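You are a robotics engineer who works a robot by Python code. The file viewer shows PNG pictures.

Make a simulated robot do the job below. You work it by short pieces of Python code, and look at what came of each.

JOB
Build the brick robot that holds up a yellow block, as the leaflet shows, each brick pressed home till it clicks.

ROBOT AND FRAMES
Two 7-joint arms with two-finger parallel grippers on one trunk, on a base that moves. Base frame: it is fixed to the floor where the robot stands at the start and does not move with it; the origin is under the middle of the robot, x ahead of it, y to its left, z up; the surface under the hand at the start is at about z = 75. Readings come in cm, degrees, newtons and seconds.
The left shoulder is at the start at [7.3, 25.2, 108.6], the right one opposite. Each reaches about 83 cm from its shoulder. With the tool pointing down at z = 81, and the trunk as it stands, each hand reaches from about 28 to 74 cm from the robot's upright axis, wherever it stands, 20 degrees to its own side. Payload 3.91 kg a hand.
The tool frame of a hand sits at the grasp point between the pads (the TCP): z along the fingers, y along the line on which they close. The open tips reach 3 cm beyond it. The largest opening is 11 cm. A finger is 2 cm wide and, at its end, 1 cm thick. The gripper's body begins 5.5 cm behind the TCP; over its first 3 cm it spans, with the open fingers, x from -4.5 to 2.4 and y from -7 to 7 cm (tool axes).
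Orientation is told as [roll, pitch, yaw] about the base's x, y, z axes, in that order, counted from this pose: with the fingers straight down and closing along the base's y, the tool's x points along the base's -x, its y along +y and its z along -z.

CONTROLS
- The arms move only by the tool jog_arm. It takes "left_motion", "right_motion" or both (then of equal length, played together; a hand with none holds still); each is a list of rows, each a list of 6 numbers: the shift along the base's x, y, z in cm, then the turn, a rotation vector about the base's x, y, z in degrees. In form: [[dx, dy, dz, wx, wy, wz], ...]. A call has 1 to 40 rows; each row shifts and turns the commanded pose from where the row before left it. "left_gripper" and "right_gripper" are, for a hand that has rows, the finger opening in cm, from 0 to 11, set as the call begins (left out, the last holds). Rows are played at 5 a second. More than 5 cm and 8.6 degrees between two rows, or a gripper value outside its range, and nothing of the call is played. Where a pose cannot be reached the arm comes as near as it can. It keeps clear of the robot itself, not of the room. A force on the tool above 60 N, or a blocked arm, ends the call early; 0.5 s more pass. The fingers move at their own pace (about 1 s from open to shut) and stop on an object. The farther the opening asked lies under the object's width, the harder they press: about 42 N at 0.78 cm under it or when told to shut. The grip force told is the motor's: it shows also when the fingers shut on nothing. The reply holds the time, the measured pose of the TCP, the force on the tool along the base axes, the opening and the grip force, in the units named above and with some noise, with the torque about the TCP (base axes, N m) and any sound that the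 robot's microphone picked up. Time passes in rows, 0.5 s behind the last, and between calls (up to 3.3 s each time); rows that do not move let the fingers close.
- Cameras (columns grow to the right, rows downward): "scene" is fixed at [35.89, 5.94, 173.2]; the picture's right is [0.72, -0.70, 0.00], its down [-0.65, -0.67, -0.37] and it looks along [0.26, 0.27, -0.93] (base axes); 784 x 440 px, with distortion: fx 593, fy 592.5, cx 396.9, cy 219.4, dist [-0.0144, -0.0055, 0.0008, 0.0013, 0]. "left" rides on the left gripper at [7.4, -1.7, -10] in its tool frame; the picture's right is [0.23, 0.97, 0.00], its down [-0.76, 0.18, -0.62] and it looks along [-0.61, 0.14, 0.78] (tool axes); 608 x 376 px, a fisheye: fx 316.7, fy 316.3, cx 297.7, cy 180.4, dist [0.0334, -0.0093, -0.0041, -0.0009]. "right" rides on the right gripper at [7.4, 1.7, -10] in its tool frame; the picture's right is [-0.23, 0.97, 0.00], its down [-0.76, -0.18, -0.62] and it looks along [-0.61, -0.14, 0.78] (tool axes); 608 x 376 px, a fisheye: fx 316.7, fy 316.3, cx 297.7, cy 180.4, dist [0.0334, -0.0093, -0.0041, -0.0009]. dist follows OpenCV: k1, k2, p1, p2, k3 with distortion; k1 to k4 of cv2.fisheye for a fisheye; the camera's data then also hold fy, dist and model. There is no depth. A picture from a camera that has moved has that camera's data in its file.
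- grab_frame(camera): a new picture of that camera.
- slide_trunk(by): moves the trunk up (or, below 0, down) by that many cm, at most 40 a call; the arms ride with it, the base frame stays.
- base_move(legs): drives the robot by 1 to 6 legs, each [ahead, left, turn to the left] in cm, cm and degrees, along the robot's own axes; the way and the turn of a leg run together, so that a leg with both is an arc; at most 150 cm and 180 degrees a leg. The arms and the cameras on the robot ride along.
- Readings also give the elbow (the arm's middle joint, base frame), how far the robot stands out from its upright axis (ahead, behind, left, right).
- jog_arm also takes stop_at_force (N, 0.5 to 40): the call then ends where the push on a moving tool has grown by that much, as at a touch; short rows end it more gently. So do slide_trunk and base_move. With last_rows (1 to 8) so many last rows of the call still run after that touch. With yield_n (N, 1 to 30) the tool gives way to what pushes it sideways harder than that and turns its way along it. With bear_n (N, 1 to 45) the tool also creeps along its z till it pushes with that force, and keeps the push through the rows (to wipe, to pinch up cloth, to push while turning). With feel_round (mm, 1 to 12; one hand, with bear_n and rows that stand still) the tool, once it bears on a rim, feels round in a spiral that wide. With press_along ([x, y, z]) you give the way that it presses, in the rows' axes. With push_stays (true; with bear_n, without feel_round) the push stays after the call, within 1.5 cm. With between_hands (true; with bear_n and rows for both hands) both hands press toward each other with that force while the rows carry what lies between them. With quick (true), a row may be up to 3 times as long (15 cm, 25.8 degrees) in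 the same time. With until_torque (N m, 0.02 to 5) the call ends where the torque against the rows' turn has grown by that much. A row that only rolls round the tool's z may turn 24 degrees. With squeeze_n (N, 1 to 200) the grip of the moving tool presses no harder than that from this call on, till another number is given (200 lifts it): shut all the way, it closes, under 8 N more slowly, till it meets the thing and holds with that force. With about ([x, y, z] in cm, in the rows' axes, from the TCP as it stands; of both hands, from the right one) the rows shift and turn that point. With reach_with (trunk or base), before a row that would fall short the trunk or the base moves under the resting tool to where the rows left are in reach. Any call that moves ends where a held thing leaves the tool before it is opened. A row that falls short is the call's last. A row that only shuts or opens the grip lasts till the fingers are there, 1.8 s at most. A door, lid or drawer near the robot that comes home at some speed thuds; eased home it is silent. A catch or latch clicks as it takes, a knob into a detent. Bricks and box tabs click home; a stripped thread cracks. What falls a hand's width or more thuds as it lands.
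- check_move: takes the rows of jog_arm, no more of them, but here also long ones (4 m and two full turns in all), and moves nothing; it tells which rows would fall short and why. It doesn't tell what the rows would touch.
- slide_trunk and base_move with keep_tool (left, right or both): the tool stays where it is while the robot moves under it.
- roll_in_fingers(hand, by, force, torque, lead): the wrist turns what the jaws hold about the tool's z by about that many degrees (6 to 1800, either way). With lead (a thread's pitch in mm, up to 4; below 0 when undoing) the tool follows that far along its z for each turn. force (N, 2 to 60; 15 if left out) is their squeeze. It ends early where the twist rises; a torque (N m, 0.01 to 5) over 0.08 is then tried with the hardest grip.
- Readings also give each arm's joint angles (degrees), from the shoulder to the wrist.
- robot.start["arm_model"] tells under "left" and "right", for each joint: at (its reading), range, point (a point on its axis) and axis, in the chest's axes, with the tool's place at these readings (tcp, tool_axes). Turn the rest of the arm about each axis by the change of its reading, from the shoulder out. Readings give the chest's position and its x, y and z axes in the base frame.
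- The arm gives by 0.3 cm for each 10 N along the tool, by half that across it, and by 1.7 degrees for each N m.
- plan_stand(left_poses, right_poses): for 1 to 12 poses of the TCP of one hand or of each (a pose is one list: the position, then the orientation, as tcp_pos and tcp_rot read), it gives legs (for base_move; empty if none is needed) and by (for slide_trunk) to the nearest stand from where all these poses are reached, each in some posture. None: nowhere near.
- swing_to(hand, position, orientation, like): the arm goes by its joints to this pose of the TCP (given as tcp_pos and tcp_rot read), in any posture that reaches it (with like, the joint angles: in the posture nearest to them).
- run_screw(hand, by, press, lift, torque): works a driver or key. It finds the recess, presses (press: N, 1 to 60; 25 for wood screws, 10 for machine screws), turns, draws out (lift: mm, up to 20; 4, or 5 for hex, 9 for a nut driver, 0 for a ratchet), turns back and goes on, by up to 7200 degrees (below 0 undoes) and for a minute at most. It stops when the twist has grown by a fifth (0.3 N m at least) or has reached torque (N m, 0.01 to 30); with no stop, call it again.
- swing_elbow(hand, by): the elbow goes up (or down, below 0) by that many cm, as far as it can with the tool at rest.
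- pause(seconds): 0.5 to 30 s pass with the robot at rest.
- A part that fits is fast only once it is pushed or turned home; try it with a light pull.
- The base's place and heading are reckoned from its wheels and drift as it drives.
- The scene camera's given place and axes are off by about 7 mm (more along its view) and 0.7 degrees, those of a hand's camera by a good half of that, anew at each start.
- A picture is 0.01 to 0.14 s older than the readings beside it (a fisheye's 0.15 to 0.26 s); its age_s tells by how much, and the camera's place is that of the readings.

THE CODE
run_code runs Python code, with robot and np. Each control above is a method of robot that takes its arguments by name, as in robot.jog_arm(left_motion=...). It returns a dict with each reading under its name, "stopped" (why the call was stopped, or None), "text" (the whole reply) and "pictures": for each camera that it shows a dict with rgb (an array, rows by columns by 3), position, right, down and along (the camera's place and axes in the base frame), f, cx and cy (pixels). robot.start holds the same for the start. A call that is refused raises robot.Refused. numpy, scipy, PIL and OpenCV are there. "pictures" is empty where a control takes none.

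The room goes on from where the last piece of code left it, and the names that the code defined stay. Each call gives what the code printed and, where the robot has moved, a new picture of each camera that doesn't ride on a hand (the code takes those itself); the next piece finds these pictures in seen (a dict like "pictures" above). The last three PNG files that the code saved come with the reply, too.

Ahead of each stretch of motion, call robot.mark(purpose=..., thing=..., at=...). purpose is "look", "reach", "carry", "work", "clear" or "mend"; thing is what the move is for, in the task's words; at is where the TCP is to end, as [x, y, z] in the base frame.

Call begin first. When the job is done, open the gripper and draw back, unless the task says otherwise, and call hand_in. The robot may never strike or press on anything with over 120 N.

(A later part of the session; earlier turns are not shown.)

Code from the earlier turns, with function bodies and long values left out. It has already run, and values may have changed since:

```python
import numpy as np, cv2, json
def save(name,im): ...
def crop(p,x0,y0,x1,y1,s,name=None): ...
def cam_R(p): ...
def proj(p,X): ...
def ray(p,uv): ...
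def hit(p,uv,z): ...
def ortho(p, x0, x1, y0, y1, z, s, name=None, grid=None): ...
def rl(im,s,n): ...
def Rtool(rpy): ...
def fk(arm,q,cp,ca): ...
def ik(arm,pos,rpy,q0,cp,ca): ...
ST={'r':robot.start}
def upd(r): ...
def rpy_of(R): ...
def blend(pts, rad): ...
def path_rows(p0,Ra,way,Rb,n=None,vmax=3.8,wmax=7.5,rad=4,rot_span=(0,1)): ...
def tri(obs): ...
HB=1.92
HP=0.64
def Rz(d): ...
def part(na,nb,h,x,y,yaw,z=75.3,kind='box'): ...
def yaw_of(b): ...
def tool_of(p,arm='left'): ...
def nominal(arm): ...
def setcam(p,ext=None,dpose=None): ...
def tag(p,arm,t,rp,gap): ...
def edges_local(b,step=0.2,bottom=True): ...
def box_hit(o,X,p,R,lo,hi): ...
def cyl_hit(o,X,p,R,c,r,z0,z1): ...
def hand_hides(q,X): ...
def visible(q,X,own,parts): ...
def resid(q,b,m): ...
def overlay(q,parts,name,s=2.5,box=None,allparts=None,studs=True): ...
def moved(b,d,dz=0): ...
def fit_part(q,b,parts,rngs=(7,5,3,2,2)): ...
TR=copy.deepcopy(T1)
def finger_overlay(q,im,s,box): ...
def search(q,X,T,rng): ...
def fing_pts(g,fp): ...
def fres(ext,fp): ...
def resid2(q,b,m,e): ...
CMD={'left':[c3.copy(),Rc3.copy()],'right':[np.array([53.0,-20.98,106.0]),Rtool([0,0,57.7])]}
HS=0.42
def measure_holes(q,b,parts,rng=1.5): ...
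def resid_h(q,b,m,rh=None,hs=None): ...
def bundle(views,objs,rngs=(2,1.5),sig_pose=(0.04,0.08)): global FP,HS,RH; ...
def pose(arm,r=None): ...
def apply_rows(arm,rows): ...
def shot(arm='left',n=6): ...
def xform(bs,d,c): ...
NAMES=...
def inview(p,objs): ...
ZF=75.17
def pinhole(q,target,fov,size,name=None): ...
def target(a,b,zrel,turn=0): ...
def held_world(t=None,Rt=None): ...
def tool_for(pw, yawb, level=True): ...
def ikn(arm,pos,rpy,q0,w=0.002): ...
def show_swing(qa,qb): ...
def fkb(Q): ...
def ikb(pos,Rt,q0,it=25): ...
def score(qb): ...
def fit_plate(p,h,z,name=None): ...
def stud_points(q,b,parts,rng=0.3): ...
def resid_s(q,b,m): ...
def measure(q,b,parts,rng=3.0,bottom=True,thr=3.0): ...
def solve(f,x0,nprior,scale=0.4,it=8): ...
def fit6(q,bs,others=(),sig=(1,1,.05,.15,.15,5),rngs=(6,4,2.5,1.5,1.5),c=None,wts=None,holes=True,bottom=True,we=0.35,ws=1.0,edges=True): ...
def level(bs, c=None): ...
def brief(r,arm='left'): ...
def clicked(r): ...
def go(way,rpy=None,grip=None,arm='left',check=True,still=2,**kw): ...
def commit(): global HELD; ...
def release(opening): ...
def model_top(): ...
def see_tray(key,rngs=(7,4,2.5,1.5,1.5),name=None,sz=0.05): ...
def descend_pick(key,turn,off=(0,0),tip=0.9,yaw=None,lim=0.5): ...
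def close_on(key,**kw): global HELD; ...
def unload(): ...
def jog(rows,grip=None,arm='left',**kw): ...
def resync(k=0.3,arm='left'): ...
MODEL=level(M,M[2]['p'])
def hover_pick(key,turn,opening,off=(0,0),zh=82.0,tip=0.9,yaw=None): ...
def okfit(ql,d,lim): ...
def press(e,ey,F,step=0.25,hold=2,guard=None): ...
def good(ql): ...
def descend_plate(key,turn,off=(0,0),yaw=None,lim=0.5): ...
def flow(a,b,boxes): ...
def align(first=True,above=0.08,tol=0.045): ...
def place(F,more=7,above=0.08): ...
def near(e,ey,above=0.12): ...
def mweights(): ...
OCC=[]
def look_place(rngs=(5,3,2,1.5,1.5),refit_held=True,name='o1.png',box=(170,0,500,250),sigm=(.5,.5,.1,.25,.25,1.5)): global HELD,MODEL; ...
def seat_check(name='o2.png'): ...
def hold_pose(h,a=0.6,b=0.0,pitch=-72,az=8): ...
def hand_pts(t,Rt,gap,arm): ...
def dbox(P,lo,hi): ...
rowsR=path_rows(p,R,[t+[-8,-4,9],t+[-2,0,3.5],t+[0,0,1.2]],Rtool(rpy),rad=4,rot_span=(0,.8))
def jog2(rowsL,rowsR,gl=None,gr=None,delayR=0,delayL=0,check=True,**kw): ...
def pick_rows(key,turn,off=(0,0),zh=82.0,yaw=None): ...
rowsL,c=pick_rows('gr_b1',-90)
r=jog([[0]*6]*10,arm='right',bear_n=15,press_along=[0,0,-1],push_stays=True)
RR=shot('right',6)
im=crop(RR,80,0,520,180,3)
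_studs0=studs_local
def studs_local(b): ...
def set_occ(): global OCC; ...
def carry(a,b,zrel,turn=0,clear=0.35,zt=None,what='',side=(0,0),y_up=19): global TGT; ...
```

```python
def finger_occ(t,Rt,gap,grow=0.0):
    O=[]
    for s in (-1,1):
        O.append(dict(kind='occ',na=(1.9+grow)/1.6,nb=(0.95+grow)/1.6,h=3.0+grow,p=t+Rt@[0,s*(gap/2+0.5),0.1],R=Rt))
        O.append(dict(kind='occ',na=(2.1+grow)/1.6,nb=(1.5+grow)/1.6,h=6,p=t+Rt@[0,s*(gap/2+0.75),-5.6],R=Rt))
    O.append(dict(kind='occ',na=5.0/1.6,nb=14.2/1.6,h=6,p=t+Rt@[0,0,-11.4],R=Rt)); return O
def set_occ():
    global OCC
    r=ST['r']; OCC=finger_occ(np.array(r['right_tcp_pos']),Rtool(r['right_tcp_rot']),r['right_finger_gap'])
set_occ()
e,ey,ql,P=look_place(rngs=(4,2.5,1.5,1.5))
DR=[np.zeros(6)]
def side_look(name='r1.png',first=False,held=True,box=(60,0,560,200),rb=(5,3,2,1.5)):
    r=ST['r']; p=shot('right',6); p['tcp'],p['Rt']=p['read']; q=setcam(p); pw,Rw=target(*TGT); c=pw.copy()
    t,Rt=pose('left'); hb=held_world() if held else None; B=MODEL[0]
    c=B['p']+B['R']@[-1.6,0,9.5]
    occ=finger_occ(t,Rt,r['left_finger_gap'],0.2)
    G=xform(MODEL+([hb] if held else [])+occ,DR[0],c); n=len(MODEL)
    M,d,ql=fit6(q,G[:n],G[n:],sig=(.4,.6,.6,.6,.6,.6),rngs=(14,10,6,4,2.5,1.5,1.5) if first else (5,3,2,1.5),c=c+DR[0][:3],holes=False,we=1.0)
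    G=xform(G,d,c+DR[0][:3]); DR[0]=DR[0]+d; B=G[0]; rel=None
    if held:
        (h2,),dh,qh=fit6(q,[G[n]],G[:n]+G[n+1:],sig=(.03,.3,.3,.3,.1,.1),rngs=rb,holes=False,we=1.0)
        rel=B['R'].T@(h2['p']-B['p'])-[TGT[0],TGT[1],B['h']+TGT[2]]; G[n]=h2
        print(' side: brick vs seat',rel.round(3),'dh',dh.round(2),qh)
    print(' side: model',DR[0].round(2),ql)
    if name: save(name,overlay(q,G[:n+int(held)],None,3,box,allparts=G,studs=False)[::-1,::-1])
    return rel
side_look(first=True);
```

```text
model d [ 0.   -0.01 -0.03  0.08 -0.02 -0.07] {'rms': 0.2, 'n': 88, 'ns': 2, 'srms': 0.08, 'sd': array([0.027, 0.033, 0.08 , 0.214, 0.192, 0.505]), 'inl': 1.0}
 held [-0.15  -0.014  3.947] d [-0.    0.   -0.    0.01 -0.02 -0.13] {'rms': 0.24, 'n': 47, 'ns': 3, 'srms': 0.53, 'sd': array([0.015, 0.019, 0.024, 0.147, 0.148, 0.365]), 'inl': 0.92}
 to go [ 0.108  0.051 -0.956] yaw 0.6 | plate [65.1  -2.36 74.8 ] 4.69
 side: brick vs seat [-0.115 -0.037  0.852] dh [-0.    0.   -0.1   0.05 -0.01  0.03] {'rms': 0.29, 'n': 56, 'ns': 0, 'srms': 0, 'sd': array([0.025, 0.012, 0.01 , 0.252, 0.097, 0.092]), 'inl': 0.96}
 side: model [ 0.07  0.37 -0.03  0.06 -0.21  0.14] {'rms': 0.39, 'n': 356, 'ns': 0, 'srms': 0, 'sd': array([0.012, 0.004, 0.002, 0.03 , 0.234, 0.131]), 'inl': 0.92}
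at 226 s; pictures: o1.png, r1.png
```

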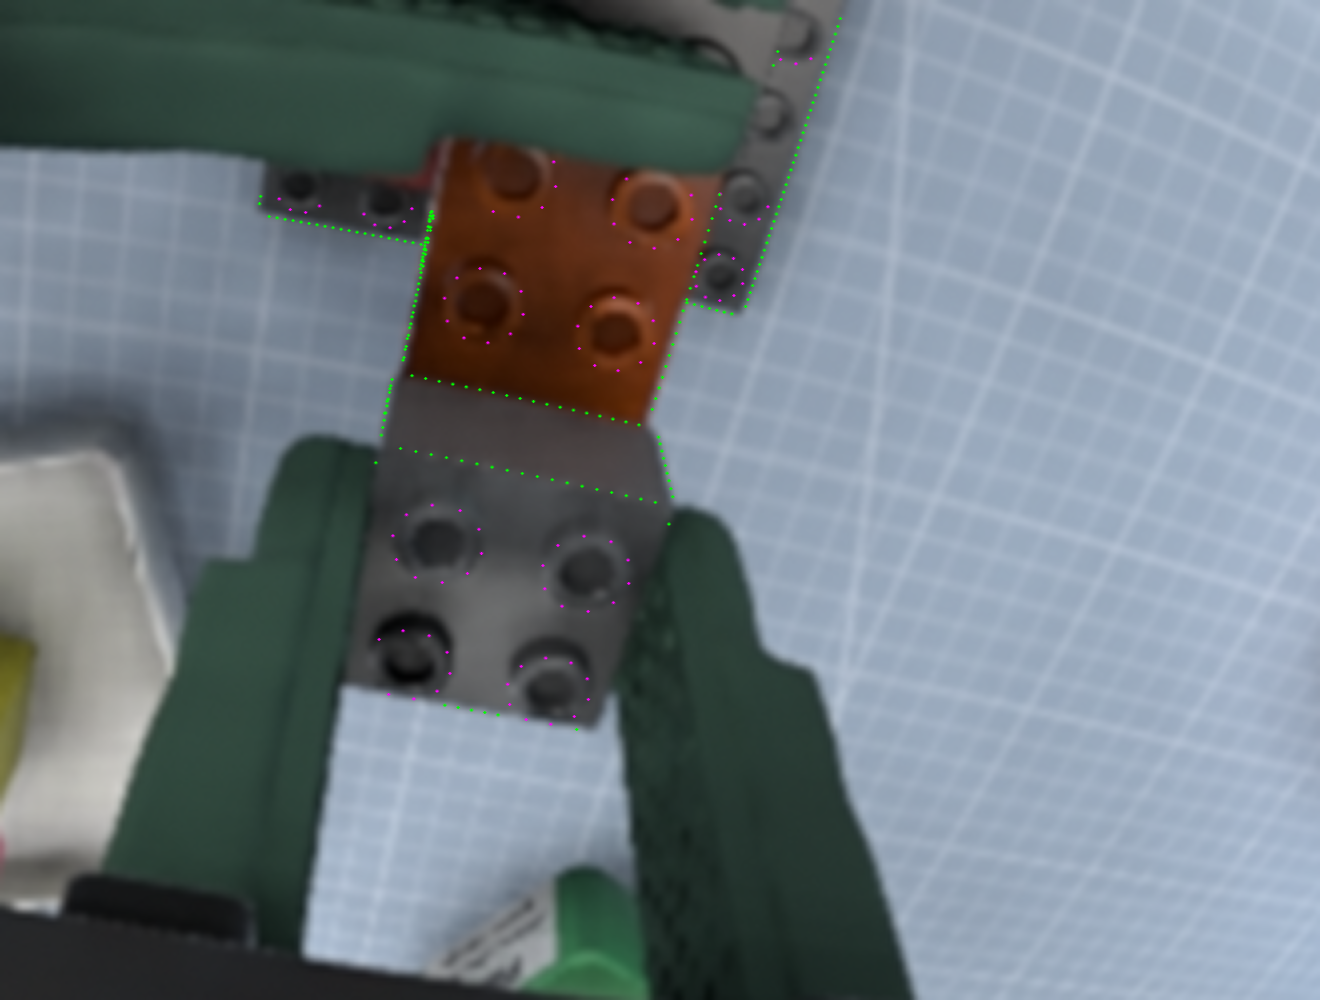

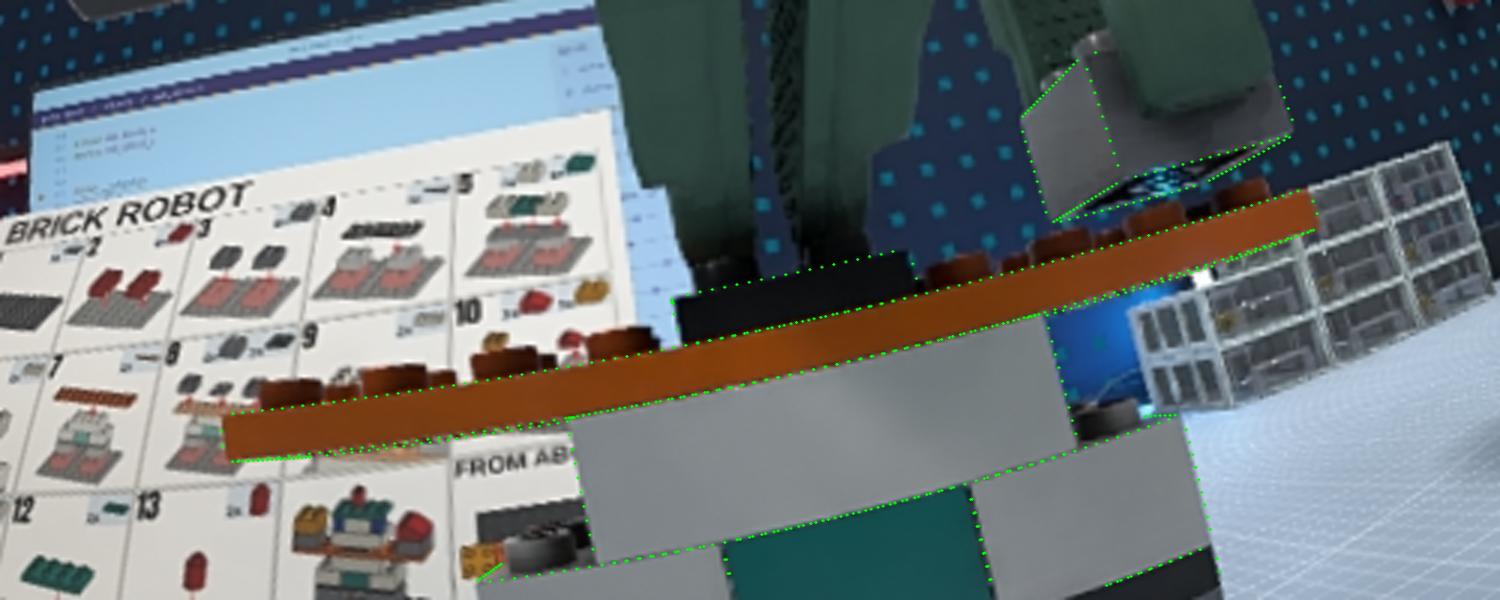

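```python
def square_held():
    HELD['R']=np.round(HELD['R']); 
_look=look_place
def look_place(*a,**k):
    square_held(); return _look(*a,**k)
def mv_model(d,ey=0,still=2):
    w=MODEL[0]['R']@np.array(d,float); return jog([[w[0],w[1],w[2],0,0,ey]]+[[0]*6]*still)
mv_model([0.11,0.06,-0.33])
e,ey,ql,P=look_place(rngs=(4,2.5,1.5,1.5)); rel=side_look()
```

```text
t=226.8 stop= pos=[65.66, -8.69, 88.99] (cmd [65.62 -8.57 88.97]) rot=[0.0, -0.1, -85.4] F=[0.1, -1.6, 0.1] T=[-0.01, -0.01, 0.01] gap=3.02 grip=42.2 {'left_mean force': [0.31, -0.13, 0.07], 'right_still pressing with': 15}
 model d [-0.03 -0.01 -0.02  0.05 -0.06  0.07] {'rms': 0.18, 'n': 86, 'ns': 3, 'srms': 0.18, 'sd': array([0.026, 0.03 , 0.072, 0.208, 0.186, 0.506]), 'inl': 0.99}
 held [-0.139 -0.038  3.94 ] d [-0.03  0.01  0.01  0.01 -0.    0.01] {'rms': 0.39, 'n': 48, 'ns': 2, 'srms': 0.29, 'sd': array([0.016, 0.019, 0.024, 0.147, 0.148, 0.367]), 'inl': 0.85}
 to go [ 0.003 -0.036 -0.657] yaw 0.14 | plate [65.06 -2.37 74.77] 4.77
 side: brick vs seat [0.001 0.063 0.581] dh [-0.    0.03 -0.08  0.03 -0.02 -0.01] {'rms': 0.43, 'n': 46, 'ns': 0, 'srms': 0, 'sd': array([0.026, 0.013, 0.01 , 0.257, 0.097, 0.093]), 'inl': 0.89}
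 side: model [ 0.1   0.38 -0.    0.05 -0.23  0.06] {'rms': 0.38, 'n': 356, 'ns': 0, 'srms': 0, 'sd': array([0.012, 0.004, 0.002, 0.03 , 0.232, 0.129]), 'inl': 0.92}
at 227 s; pictures: scene, o1.png, r1.png
```

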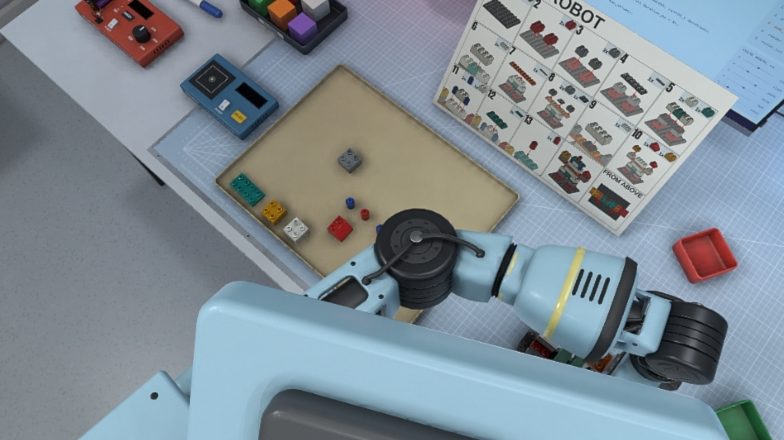

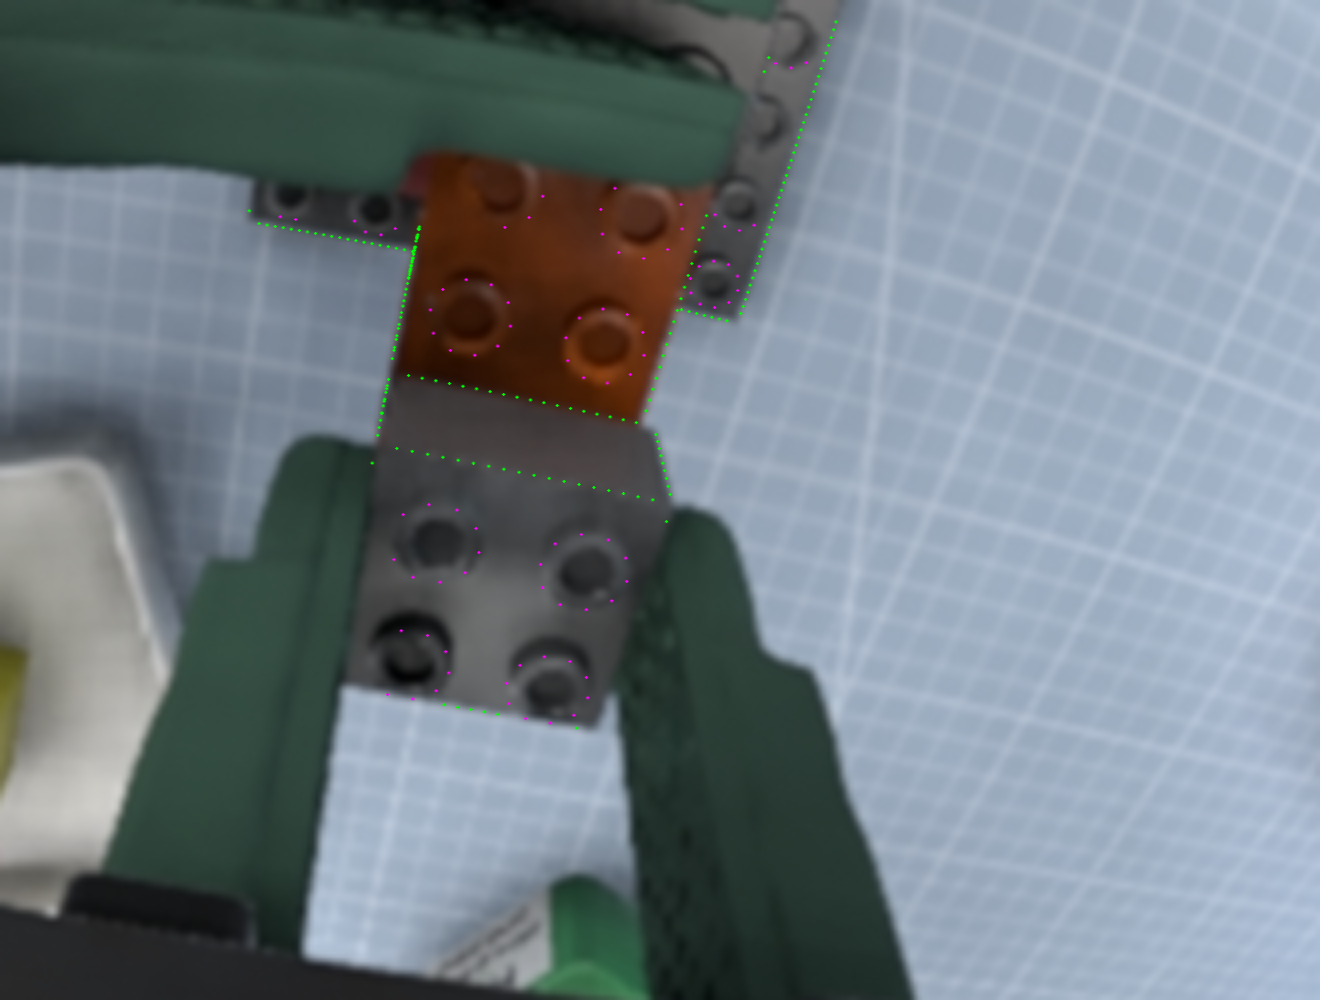

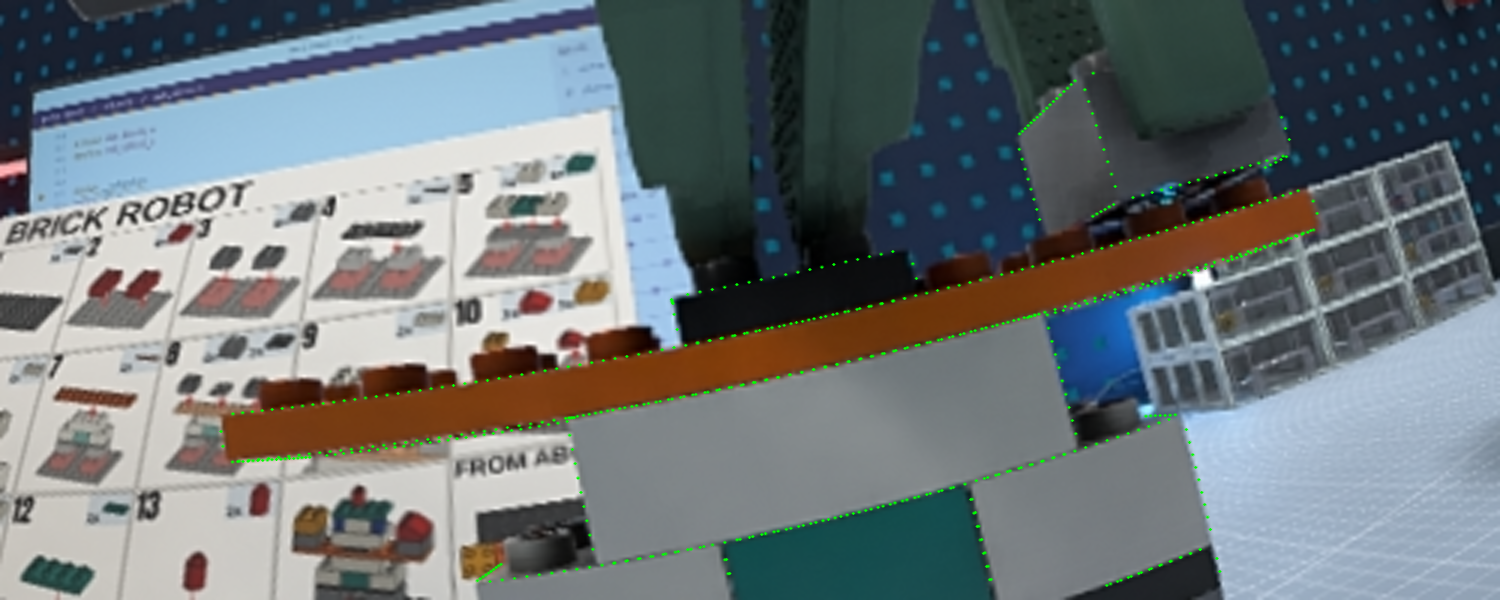

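```python
r=press(np.array([0.0,-0.025,-0.58]),0,13,step=0.17,guard=24); brief(r,'right')
seat_check(); side_look();
```

```text
t=229.3 stop= pos=[65.57, -8.64, 88.37] (cmd [65.62 -8.6  87.72]) rot=[0.2, -0.3, -85.4] F=[-0.3, -0.8, 14.7] T=[0.04, 0.04, -0.04] gap=3.02 grip=42.7 {'left_mean force': [1.47, -0.95, 13.93], 'right_still pressing with': 15, 'heard': 'click'}
t=229.3 stop= pos=[62.93, -2.48, 87.28] (cmd [63.13 -2.59 87.47]) rot=[0.9, -72.0, 3.6] F=[-0.8, -0.7, 14.7] T=[0.0, -0.3, -0.02] gap=0.55 grip=0.1 {'left_mean force': [1.47, -0.95, 13.93], 'right_still pressing with': 15, 'heard': 'click'}
 seat [-0.019 -0.001  0.047] if home [-0.013 -0.03   0.   ] if on studs [-0.075  0.247  0.45 ] slip [ 0.03 -0.   -0.   -0.   -0.06 -0.39] | model [ 0.01 -0.05  0.01  0.05 -0.07 -0.5 ] 62 2 0.97
 side: brick vs seat [-0.007 -0.04  -0.76 ] dh [-0.   -0.05 -0.17 -0.02  0.    0.01] {'rms': 0.12, 'n': 14, 'ns': 0, 'srms': 0, 'sd': array([0.03 , 0.021, 0.022, 0.298, 0.1  , 0.099]), 'inl': 1.0}
 side: model [0.07 0.48 0.02 0.1  0.06 0.01] {'rms': 0.4, 'n': 336, 'ns': 0, 'srms': 0, 'sd': array([0.016, 0.005, 0.002, 0.036, 0.27 , 0.194]), 'inl': 0.92}
at 229 s; pictures: scene, o2.png, r1.png
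```

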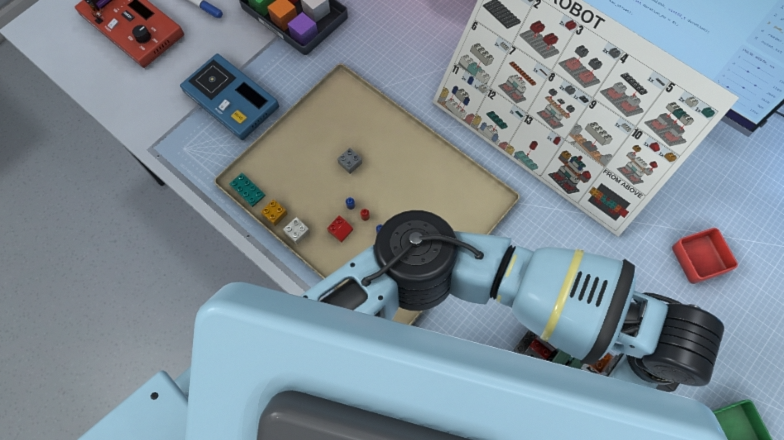

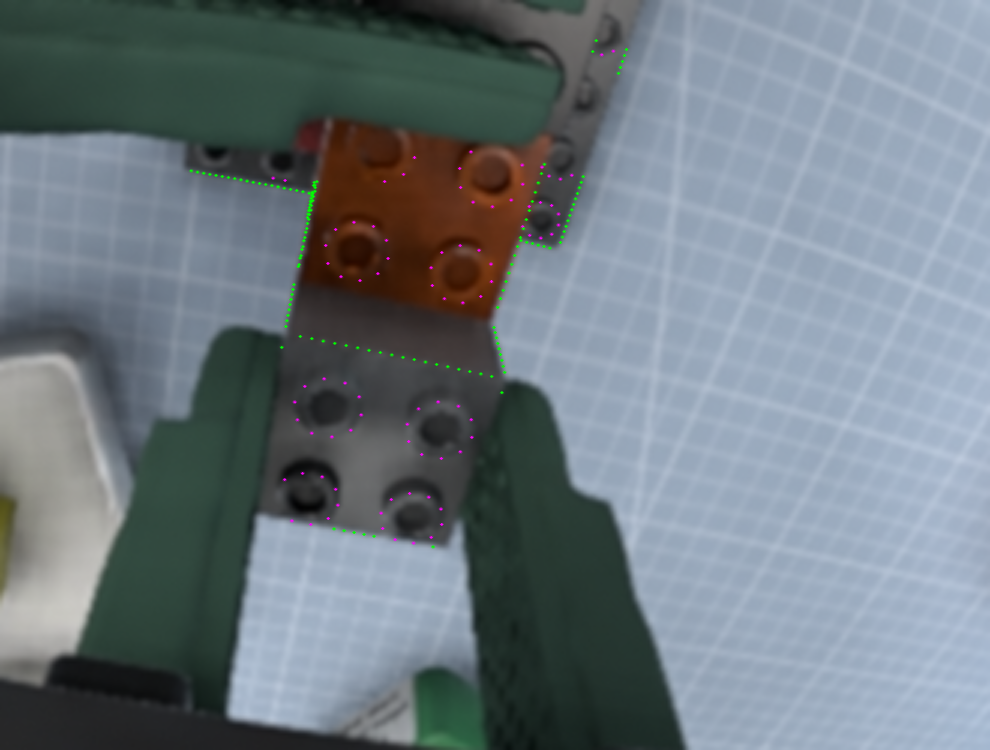

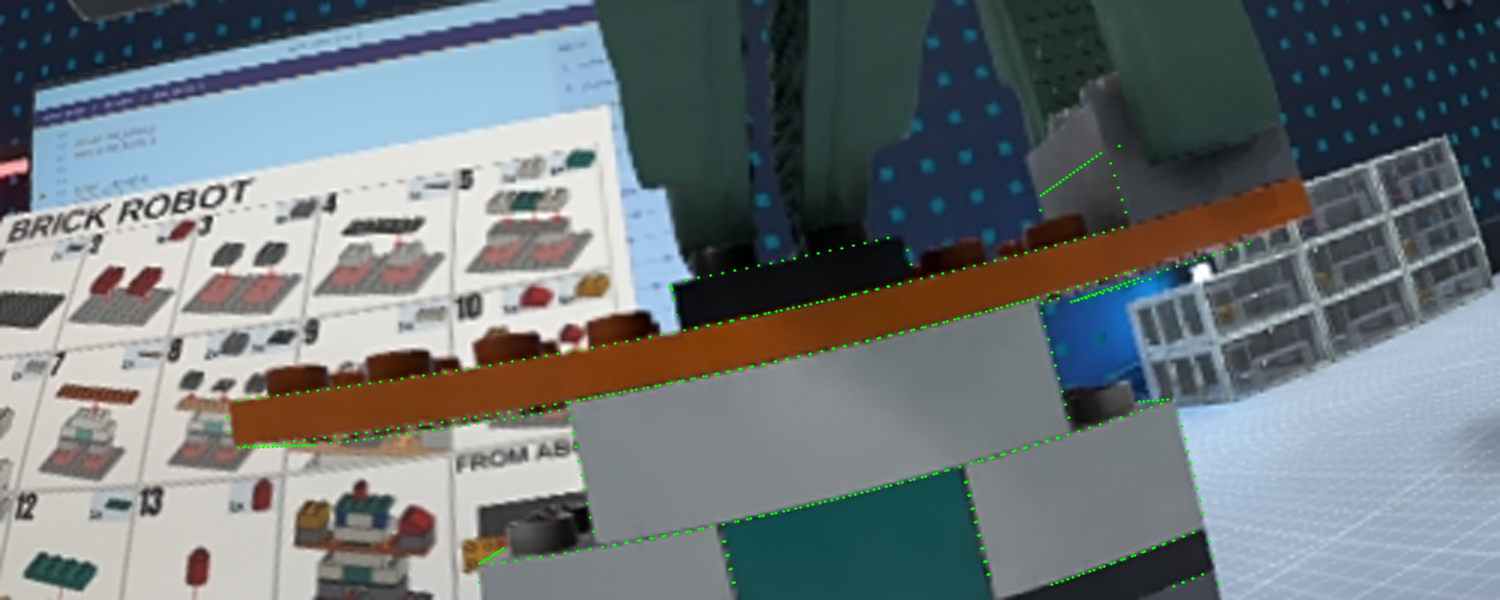

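```python
def hover_pick(key,turn,opening,off=(0,0),zh=82.0,tip=0.9,yaw=None,up=None,y_up=15):
    b=TR[key]; c=b['p']+b['R']@[off[0],off[1],0]; p,R=pose('left'); up=up or max(model_top()+3.2+2.5,p[2]+3.5)
    robot.mark(purpose='reach',thing=NAMES[key],at=[round(c[0],1),round(c[1],1),round(ZF+3+tip,1)])
    way=[[p[0],p[1],up],[p[0]+(c[0]-p[0])*0.1,y_up,up],[c[0],c[1],zh+3.5],[c[0],c[1],zh]]
    Rb=Rtool([0,0,yaw_of(b)+turn if yaw is None else yaw])
    rows=np.vstack([path_rows(p,R,way,Rb,rad=2.5,rot_span=(.38,.92)),np.zeros((2,6))])
    t=robot.check_move(left_motion=rows.tolist())['text']
    if 'every row is in reach' not in t: print('CHECK:',t); raise RuntimeError('not in reach')
    if ST['r']['left_grip_force']>3: raise RuntimeError('still gripping')
    if abs(opening-ST['r']['left_finger_gap'])>0.2:
        k=int(np.argmax(np.cumsum(rows[:,2])+p[2]>up-0.7))+2
        r=jog(rows[:k]); r=jog(rows[k:],grip=opening)
    else: r=jog(rows)
    if r['stopped'] or r['left_grip_force']>3 or np.linalg.norm(r['left_ft_force'])>3: raise RuntimeError('unexpected contact')
    resync(); return r
unload(); release(4.3)
TR['gr_b2']['p'][:2]=[64.6,46.9]
hover_pick('gr_b2',-90,4.3,up=94.3)
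descend_pick('gr_b2',-90)
close_on('gr_b2')
carry(0,6.4,4*HB+2*HP,0,what=', left hand of the model',zt=92,y_up=20); resync(); brief(ST['r'],'right'); set_occ()
e,ey,ql,P=look_place(rngs=(7,5,3,1.5,1.5),sigm=(.5,.5,.15,.25,.25,1.5)); rel=side_look()
```

```text
t=229.9 stop= pos=[65.56, -8.62, 88.39] (cmd [65.62 -8.6  88.48]) rot=[0.1, -0.3, -85.5] F=[3.8, -1.8, -2.0] T=[-0.12, -0.1, -0.07] gap=3.02 grip=41.9 {'right_still pressing with': 15}
t=231.7 stop= pos=[65.54, -8.6, 88.39] (cmd [65.62 -8.6  88.48]) rot=[0.2, -0.3, -85.5] F=[-0.7, -0.2, 0.7] T=[0.02, -0.02, 0.01] gap=4.32 grip=0.1 {'left_mean force': [0.43, -0.65, -0.48], 'right_still pressing with': 15}
t=236.1 stop= pos=[64.58, 46.97, 81.9] (cmd [64.6 46.9 82. ]) rot=[-0.1, 0.0, -88.6] F=[-0.2, -0.3, 0.0] T=[0.0, 0.01, -0.04] gap=4.32 grip=0.0 {'left_mean force': [0.1, 0.74, -0.15], 'right_still pressing with': 15}
 see gr_b2 [64.67 46.87 75.17] -0.3 d [ 0.07 -0.03 -0.   -0.   -0.   -1.69] {'rms': 0.26, 'n': 81, 'ns': 4, 'srms': 0.62, 'sd': array([0.011, 0.024, 0.043, 0.05 , 0.05 , 0.438]), 'inl': 0.98}
t=238.2 stop= pos=[64.63, 47.02, 78.98] (cmd [64.67 46.87 79.07]) rot=[0.1, 0.2, -90.3] F=[-0.2, -0.3, 0.0] T=[-0.01, 0.01, 0.0] gap=4.32 grip=0.0 {'right_still pressing with': 15}
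 see gr_b2 [64.64 46.89 75.17] -0.4 d [-0.03  0.02  0.   -0.   -0.   -0.1 ] {'rms': 0.24, 'n': 74, 'ns': 4, 'srms': 0.44, 'sd': array([0.011, 0.034, 0.054, 0.05 , 0.05 , 0.418]), 'inl': 0.96}
t=238.8 stop= pos=[64.62, 47.0, 79.02] (cmd [64.67 46.87 79.07]) rot=[0.2, 0.2, -90.3] F=[1.2, -0.6, 0.8] T=[-0.01, 0.03, 0.02] gap=3.04 grip=41.8 {'left_mean force': [-0.07, 0.04, 0.27], 'right_still pressing with': 15}
 held [ 0.086 -0.007  3.913] d [-0.01  0.07 -0.01 -0.06 -0.05 -0.52] {'rms': 0.31, 'n': 51, 'ns': 3, 'srms': 0.57, 'sd': array([0.018, 0.036, 0.057, 0.28 , 0.283, 0.56 ]), 'inl': 0.91}
t=242.6 stop= pos=[64.49, 4.1, 89.19] (cmd [64.55  3.92 89.07]) rot=[-0.1, -0.1, -84.9] F=[-0.5, 0.9, -0.1] T=[0.04, -0.03, 0.0] gap=3.04 grip=42.1 {'left_mean force': [0.15, -0.03, 0.22], 'right_still pressing with': 15}
t=242.6 stop= pos=[62.97, -2.46, 87.28] (cmd [63.13 -2.59 87.47]) rot=[0.7, -72.0, 3.8] F=[-1.1, 0.4, 15.6] T=[-0.02, -0.26, -0.03] gap=0.54 grip=0.2 {'left_mean force': [0.15, -0.03, 0.22], 'right_still pressing with': 15}
 model d [ 0.17 -0.06 -0.01  0.06 -0.02 -0.37] {'rms': 0.24, 'n': 203, 'ns': 5, 'srms': 0.14, 'sd': array([0.027, 0.031, 0.061, 0.194, 0.169, 0.31 ]), 'inl': 0.96}
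 held [ 0.078 -0.03   3.904] d [-0.02 -0.01  0.01  0.01 -0.01 -0.02] {'rms': 0.42, 'n': 50, 'ns': 3, 'srms': 0.65, 'sd': array([0.014, 0.018, 0.024, 0.147, 0.147, 0.343]), 'inl': 0.82}
 to go [ 0.209 -0.103 -0.843] yaw -0.82 | plate [65.19 -2.44 74.76] 4.39
 side: brick vs seat [-0.202  0.116  0.837] dh [-0.   -0.   -0.01 -0.14  0.    0.03] {'rms': 0.46, 'n': 55, 'ns': 0, 'srms': 0, 'sd': array([0.026, 0.012, 0.011, 0.254, 0.098, 0.092]), 'inl': 0.91}
 side: model [-0.04  0.55  0.03  0.02 -0.26 -0.08] {'rms': 0.37, 'n': 425, 'ns': 0, 'srms': 0, 'sd': array([0.01 , 0.004, 0.002, 0.024, 0.138, 0.097]), 'inl': 0.92}
at 243 s; pictures: scene, o2.png, o1.png, r1.png
```

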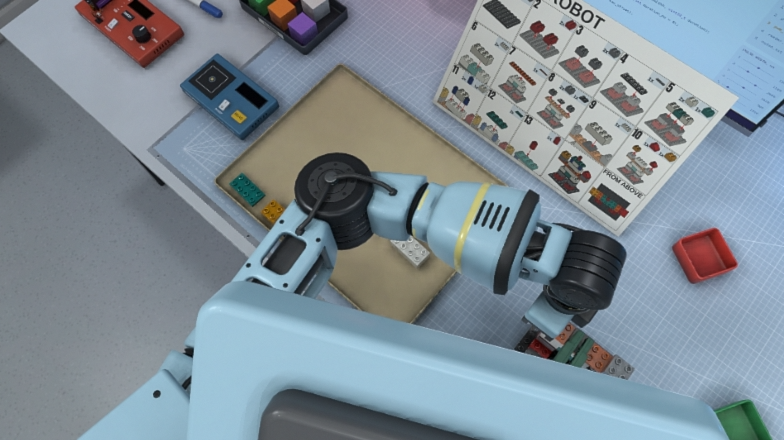

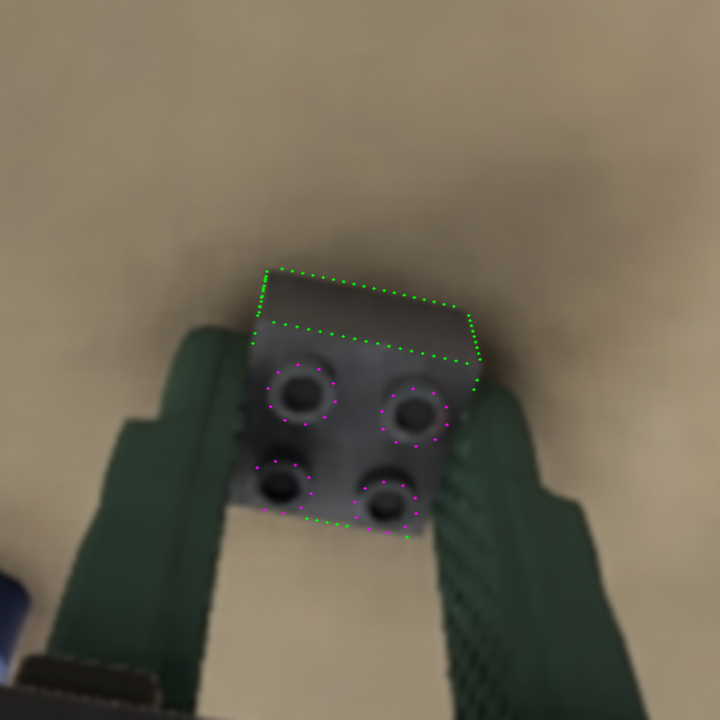

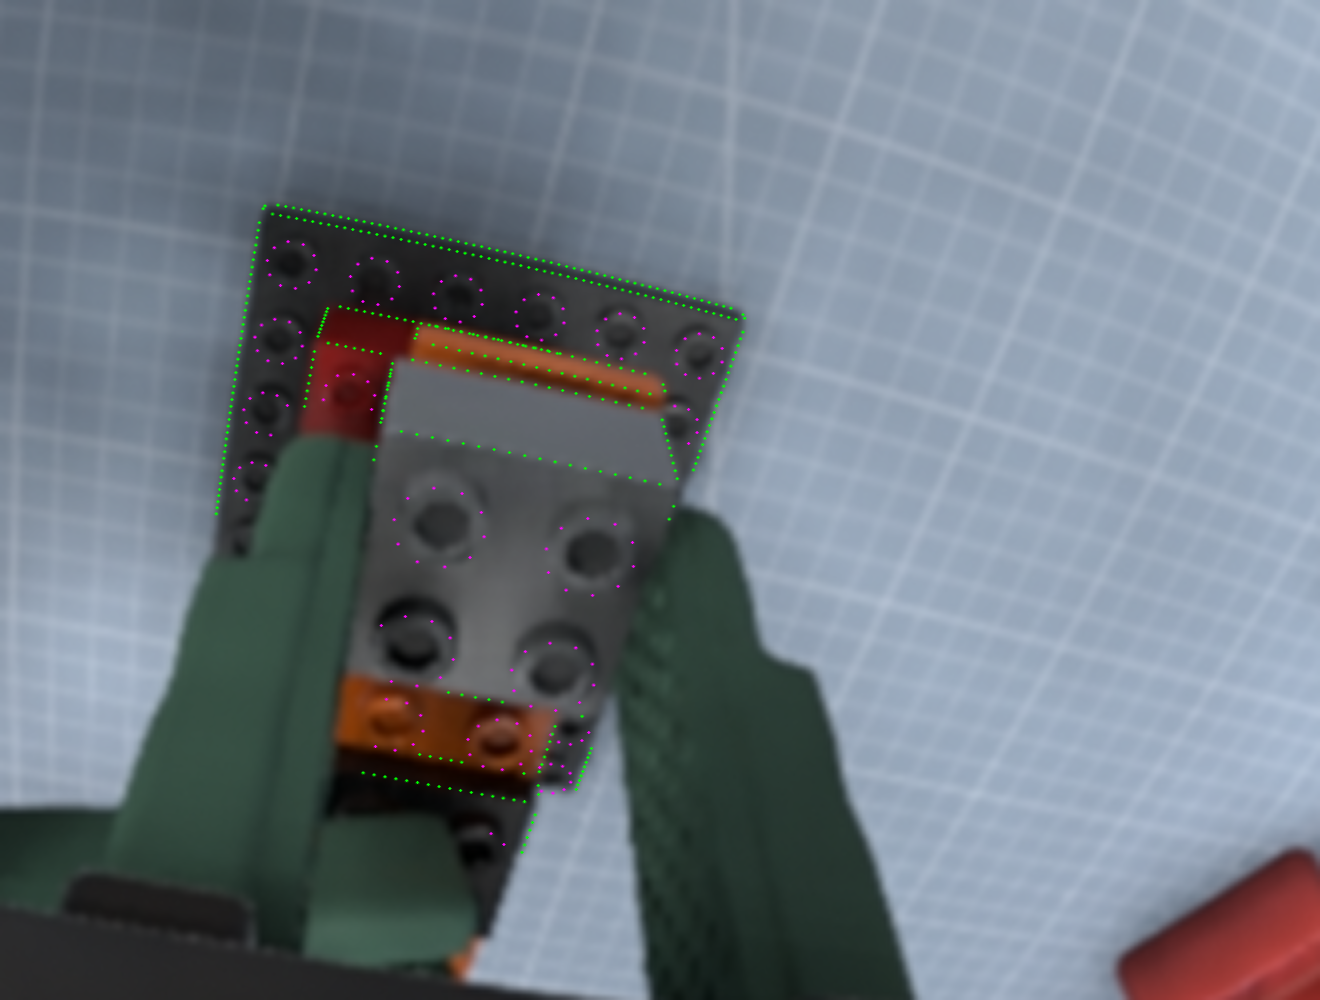

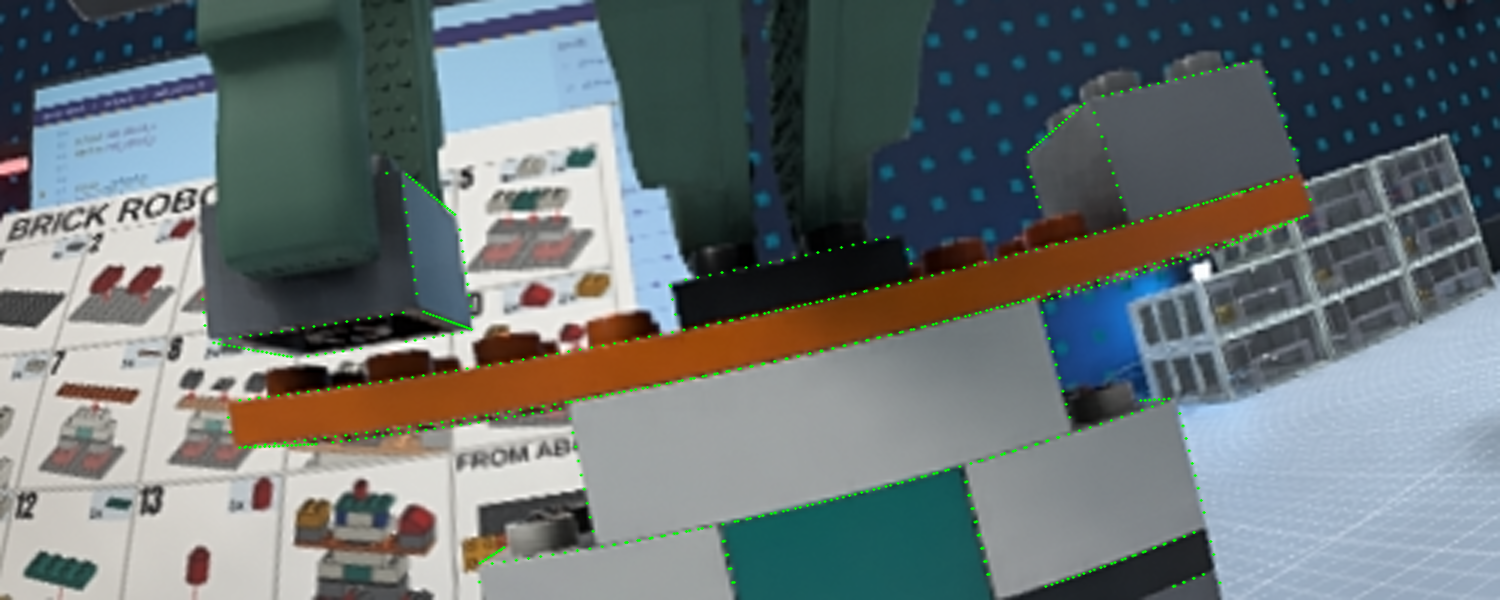

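```python
def both_look():
    e,ey,ql,P=look_place(rngs=(4,2.5,1.5,1.5)); rel=side_look(); B=MODEL[0]; rl=-(B['R'].T@e)
    if rel is None or abs(rel[2]-rl[2])>0.25: return e,ey
    rl=rl+np.array([-0.125,0.58,1])*(rel[2]-rl[2])
    rel=np.array([rl[0],(rl[1]+rel[1])/2,rel[2]]); print(' combined',rel.round(3),'left alone b',round(rl[1],3))
    return -(B['R']@rel),ey
def place2(e,ey,F=13,guard=24):
    near(e,ey*0.8 if abs(ey)>0.4 else 0,0.08)
    for i in range(3):
        e,ey=both_look()
        if np.hypot(*e[:2])>0.35: raise RuntimeError('check the view')
        if np.hypot(*e[:2])<=0.05 or i==2: break
        jog([[0.8*e[0],0.8*e[1],0,0,0,0]]+[[0]*6]*2)
    r=press(e*[.5,.5,1],0,F,step=0.17,guard=guard); brief(r,'right'); seat_check()
    RR=shot('right',6); save('r1.png',crop(RR,60,0,560,200,3)[::-1,::-1]); print('CLICK' if clicked(r) else 'NO CLICK')
place2(e,ey)
```

```text
t=243.5 stop= pos=[64.8, 3.93, 88.74] (cmd [64.74  3.87 88.78]) rot=[-0.1, -0.2, -85.5] F=[-0.4, -1.3, 0.3] T=[0.0, 0.01, 0.0] gap=3.04 grip=41.8 {'left_mean force': [0.05, 0.49, -0.05], 'right_still pressing with': 15}
 model d [ 0.05  0.03  0.04  0.06 -0.04 -0.26] {'rms': 0.17, 'n': 202, 'ns': 9, 'srms': 0.13, 'sd': array([0.026, 0.028, 0.056, 0.183, 0.166, 0.3  ]), 'inl': 0.99}
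 held [ 0.085 -0.03   3.897] d [-0.    0.01  0.01  0.01 -0.    0.02] {'rms': 0.37, 'n': 49, 'ns': 3, 'srms': 0.56, 'sd': array([0.013, 0.018, 0.023, 0.147, 0.147, 0.325]), 'inl': 0.82}
 to go [ 0.047  0.019 -0.487] yaw -0.45 | plate [65.21 -2.41 74.8 ] 4.14
 side: brick vs seat [-0.045 -0.049  0.454] dh [ 0.01 -0.03 -0.03 -0.14  0.    0.02] {'rms': 0.4, 'n': 49, 'ns': 0, 'srms': 0, 'sd': array([0.026, 0.012, 0.011, 0.262, 0.099, 0.092]), 'inl': 0.86}
 side: model [-0.06  0.52 -0.    0.03 -0.27  0.2 ] {'rms': 0.39, 'n': 425, 'ns': 0, 'srms': 0, 'sd': array([0.01 , 0.004, 0.002, 0.024, 0.141, 0.099]), 'inl': 0.92}
 combined [-0.044 -0.042  0.454] left alone b -0.034
t=244.6 stop= pos=[64.72, 3.92, 88.75] (cmd [64.77  3.9  88.78]) rot=[0.0, -0.2, -85.5] F=[-0.4, 0.8, 0.1] T=[-0.02, 0.01, -0.03] gap=3.04 grip=41.8 {'left_mean force': [0.2, 0.08, 0.15], 'right_still pressing with': 15}
 model d [-0.04  0.03  0.03  0.05 -0.01 -0.03] {'rms': 0.17, 'n': 201, 'ns': 8, 'srms': 0.12, 'sd': array([0.025, 0.029, 0.061, 0.185, 0.169, 0.289]), 'inl': 0.98}
 held [ 0.088 -0.041  3.888] d [-0.01  0.    0.01  0.    0.    0.05] {'rms': 0.47, 'n': 49, 'ns': 3, 'srms': 0.61, 'sd': array([0.014, 0.018, 0.024, 0.147, 0.148, 0.33 ]), 'inl': 0.76}
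 to go [-0.014  0.01  -0.466] yaw -0.52 | plate [65.17 -2.39 74.83] 4.11
 side: brick vs seat [ 0.015 -0.032  0.455] dh [ 0.   -0.02 -0.01 -0.14  0.    0.  ] {'rms': 0.42, 'n': 49, 'ns': 0, 'srms': 0, 'sd': array([0.028, 0.012, 0.011, 0.26 , 0.099, 0.091]), 'inl': 0.86}
 side: model [-0.02  0.5  -0.03  0.1  -0.25  0.39] {'rms': 0.38, 'n': 425, 'ns': 0, 'srms': 0, 'sd': array([0.01 , 0.004, 0.002, 0.024, 0.14 , 0.097]), 'inl': 0.92}
 combined [ 0.014 -0.025  0.455] left alone b -0.017
t=246.7 stop= pos=[64.76, 3.95, 88.35] (cmd [64.76  3.92 87.66]) rot=[0.1, -0.1, -85.5] F=[-2.3, 0.4, 13.4] T=[0.16, 0.05, -0.05] gap=3.04 grip=42.0 {'left_mean force': [-2.17, 1.04, 12.48], 'right_still pressing with': 15, 'heard': 'click'}
t=246.7 stop= pos=[62.97, -2.45, 87.27] (cmd [63.13 -2.59 87.47]) rot=[0.9, -72.2, 3.6] F=[-0.9, 0.2, 15.9] T=[-0.05, -0.27, -0.03] gap=0.54 grip=0.1 {'left_mean force': [-2.17, 1.04, 12.48], 'right_still pressing with': 15, 'heard': 'click'}
 seat [-0.022  0.002  0.008] if home [-0.02  -0.003  0.   ] if on studs [-0.082  0.263  0.45 ] slip [ 0.01  0.    0.    0.01 -0.01  0.  ] | model [ 0.04  0.03  0.03 -0.08  0.04  0.1 ] 182 11 0.98
CLICK
at 247 s; pictures: scene, o1.png, o2.png, r1.png
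```

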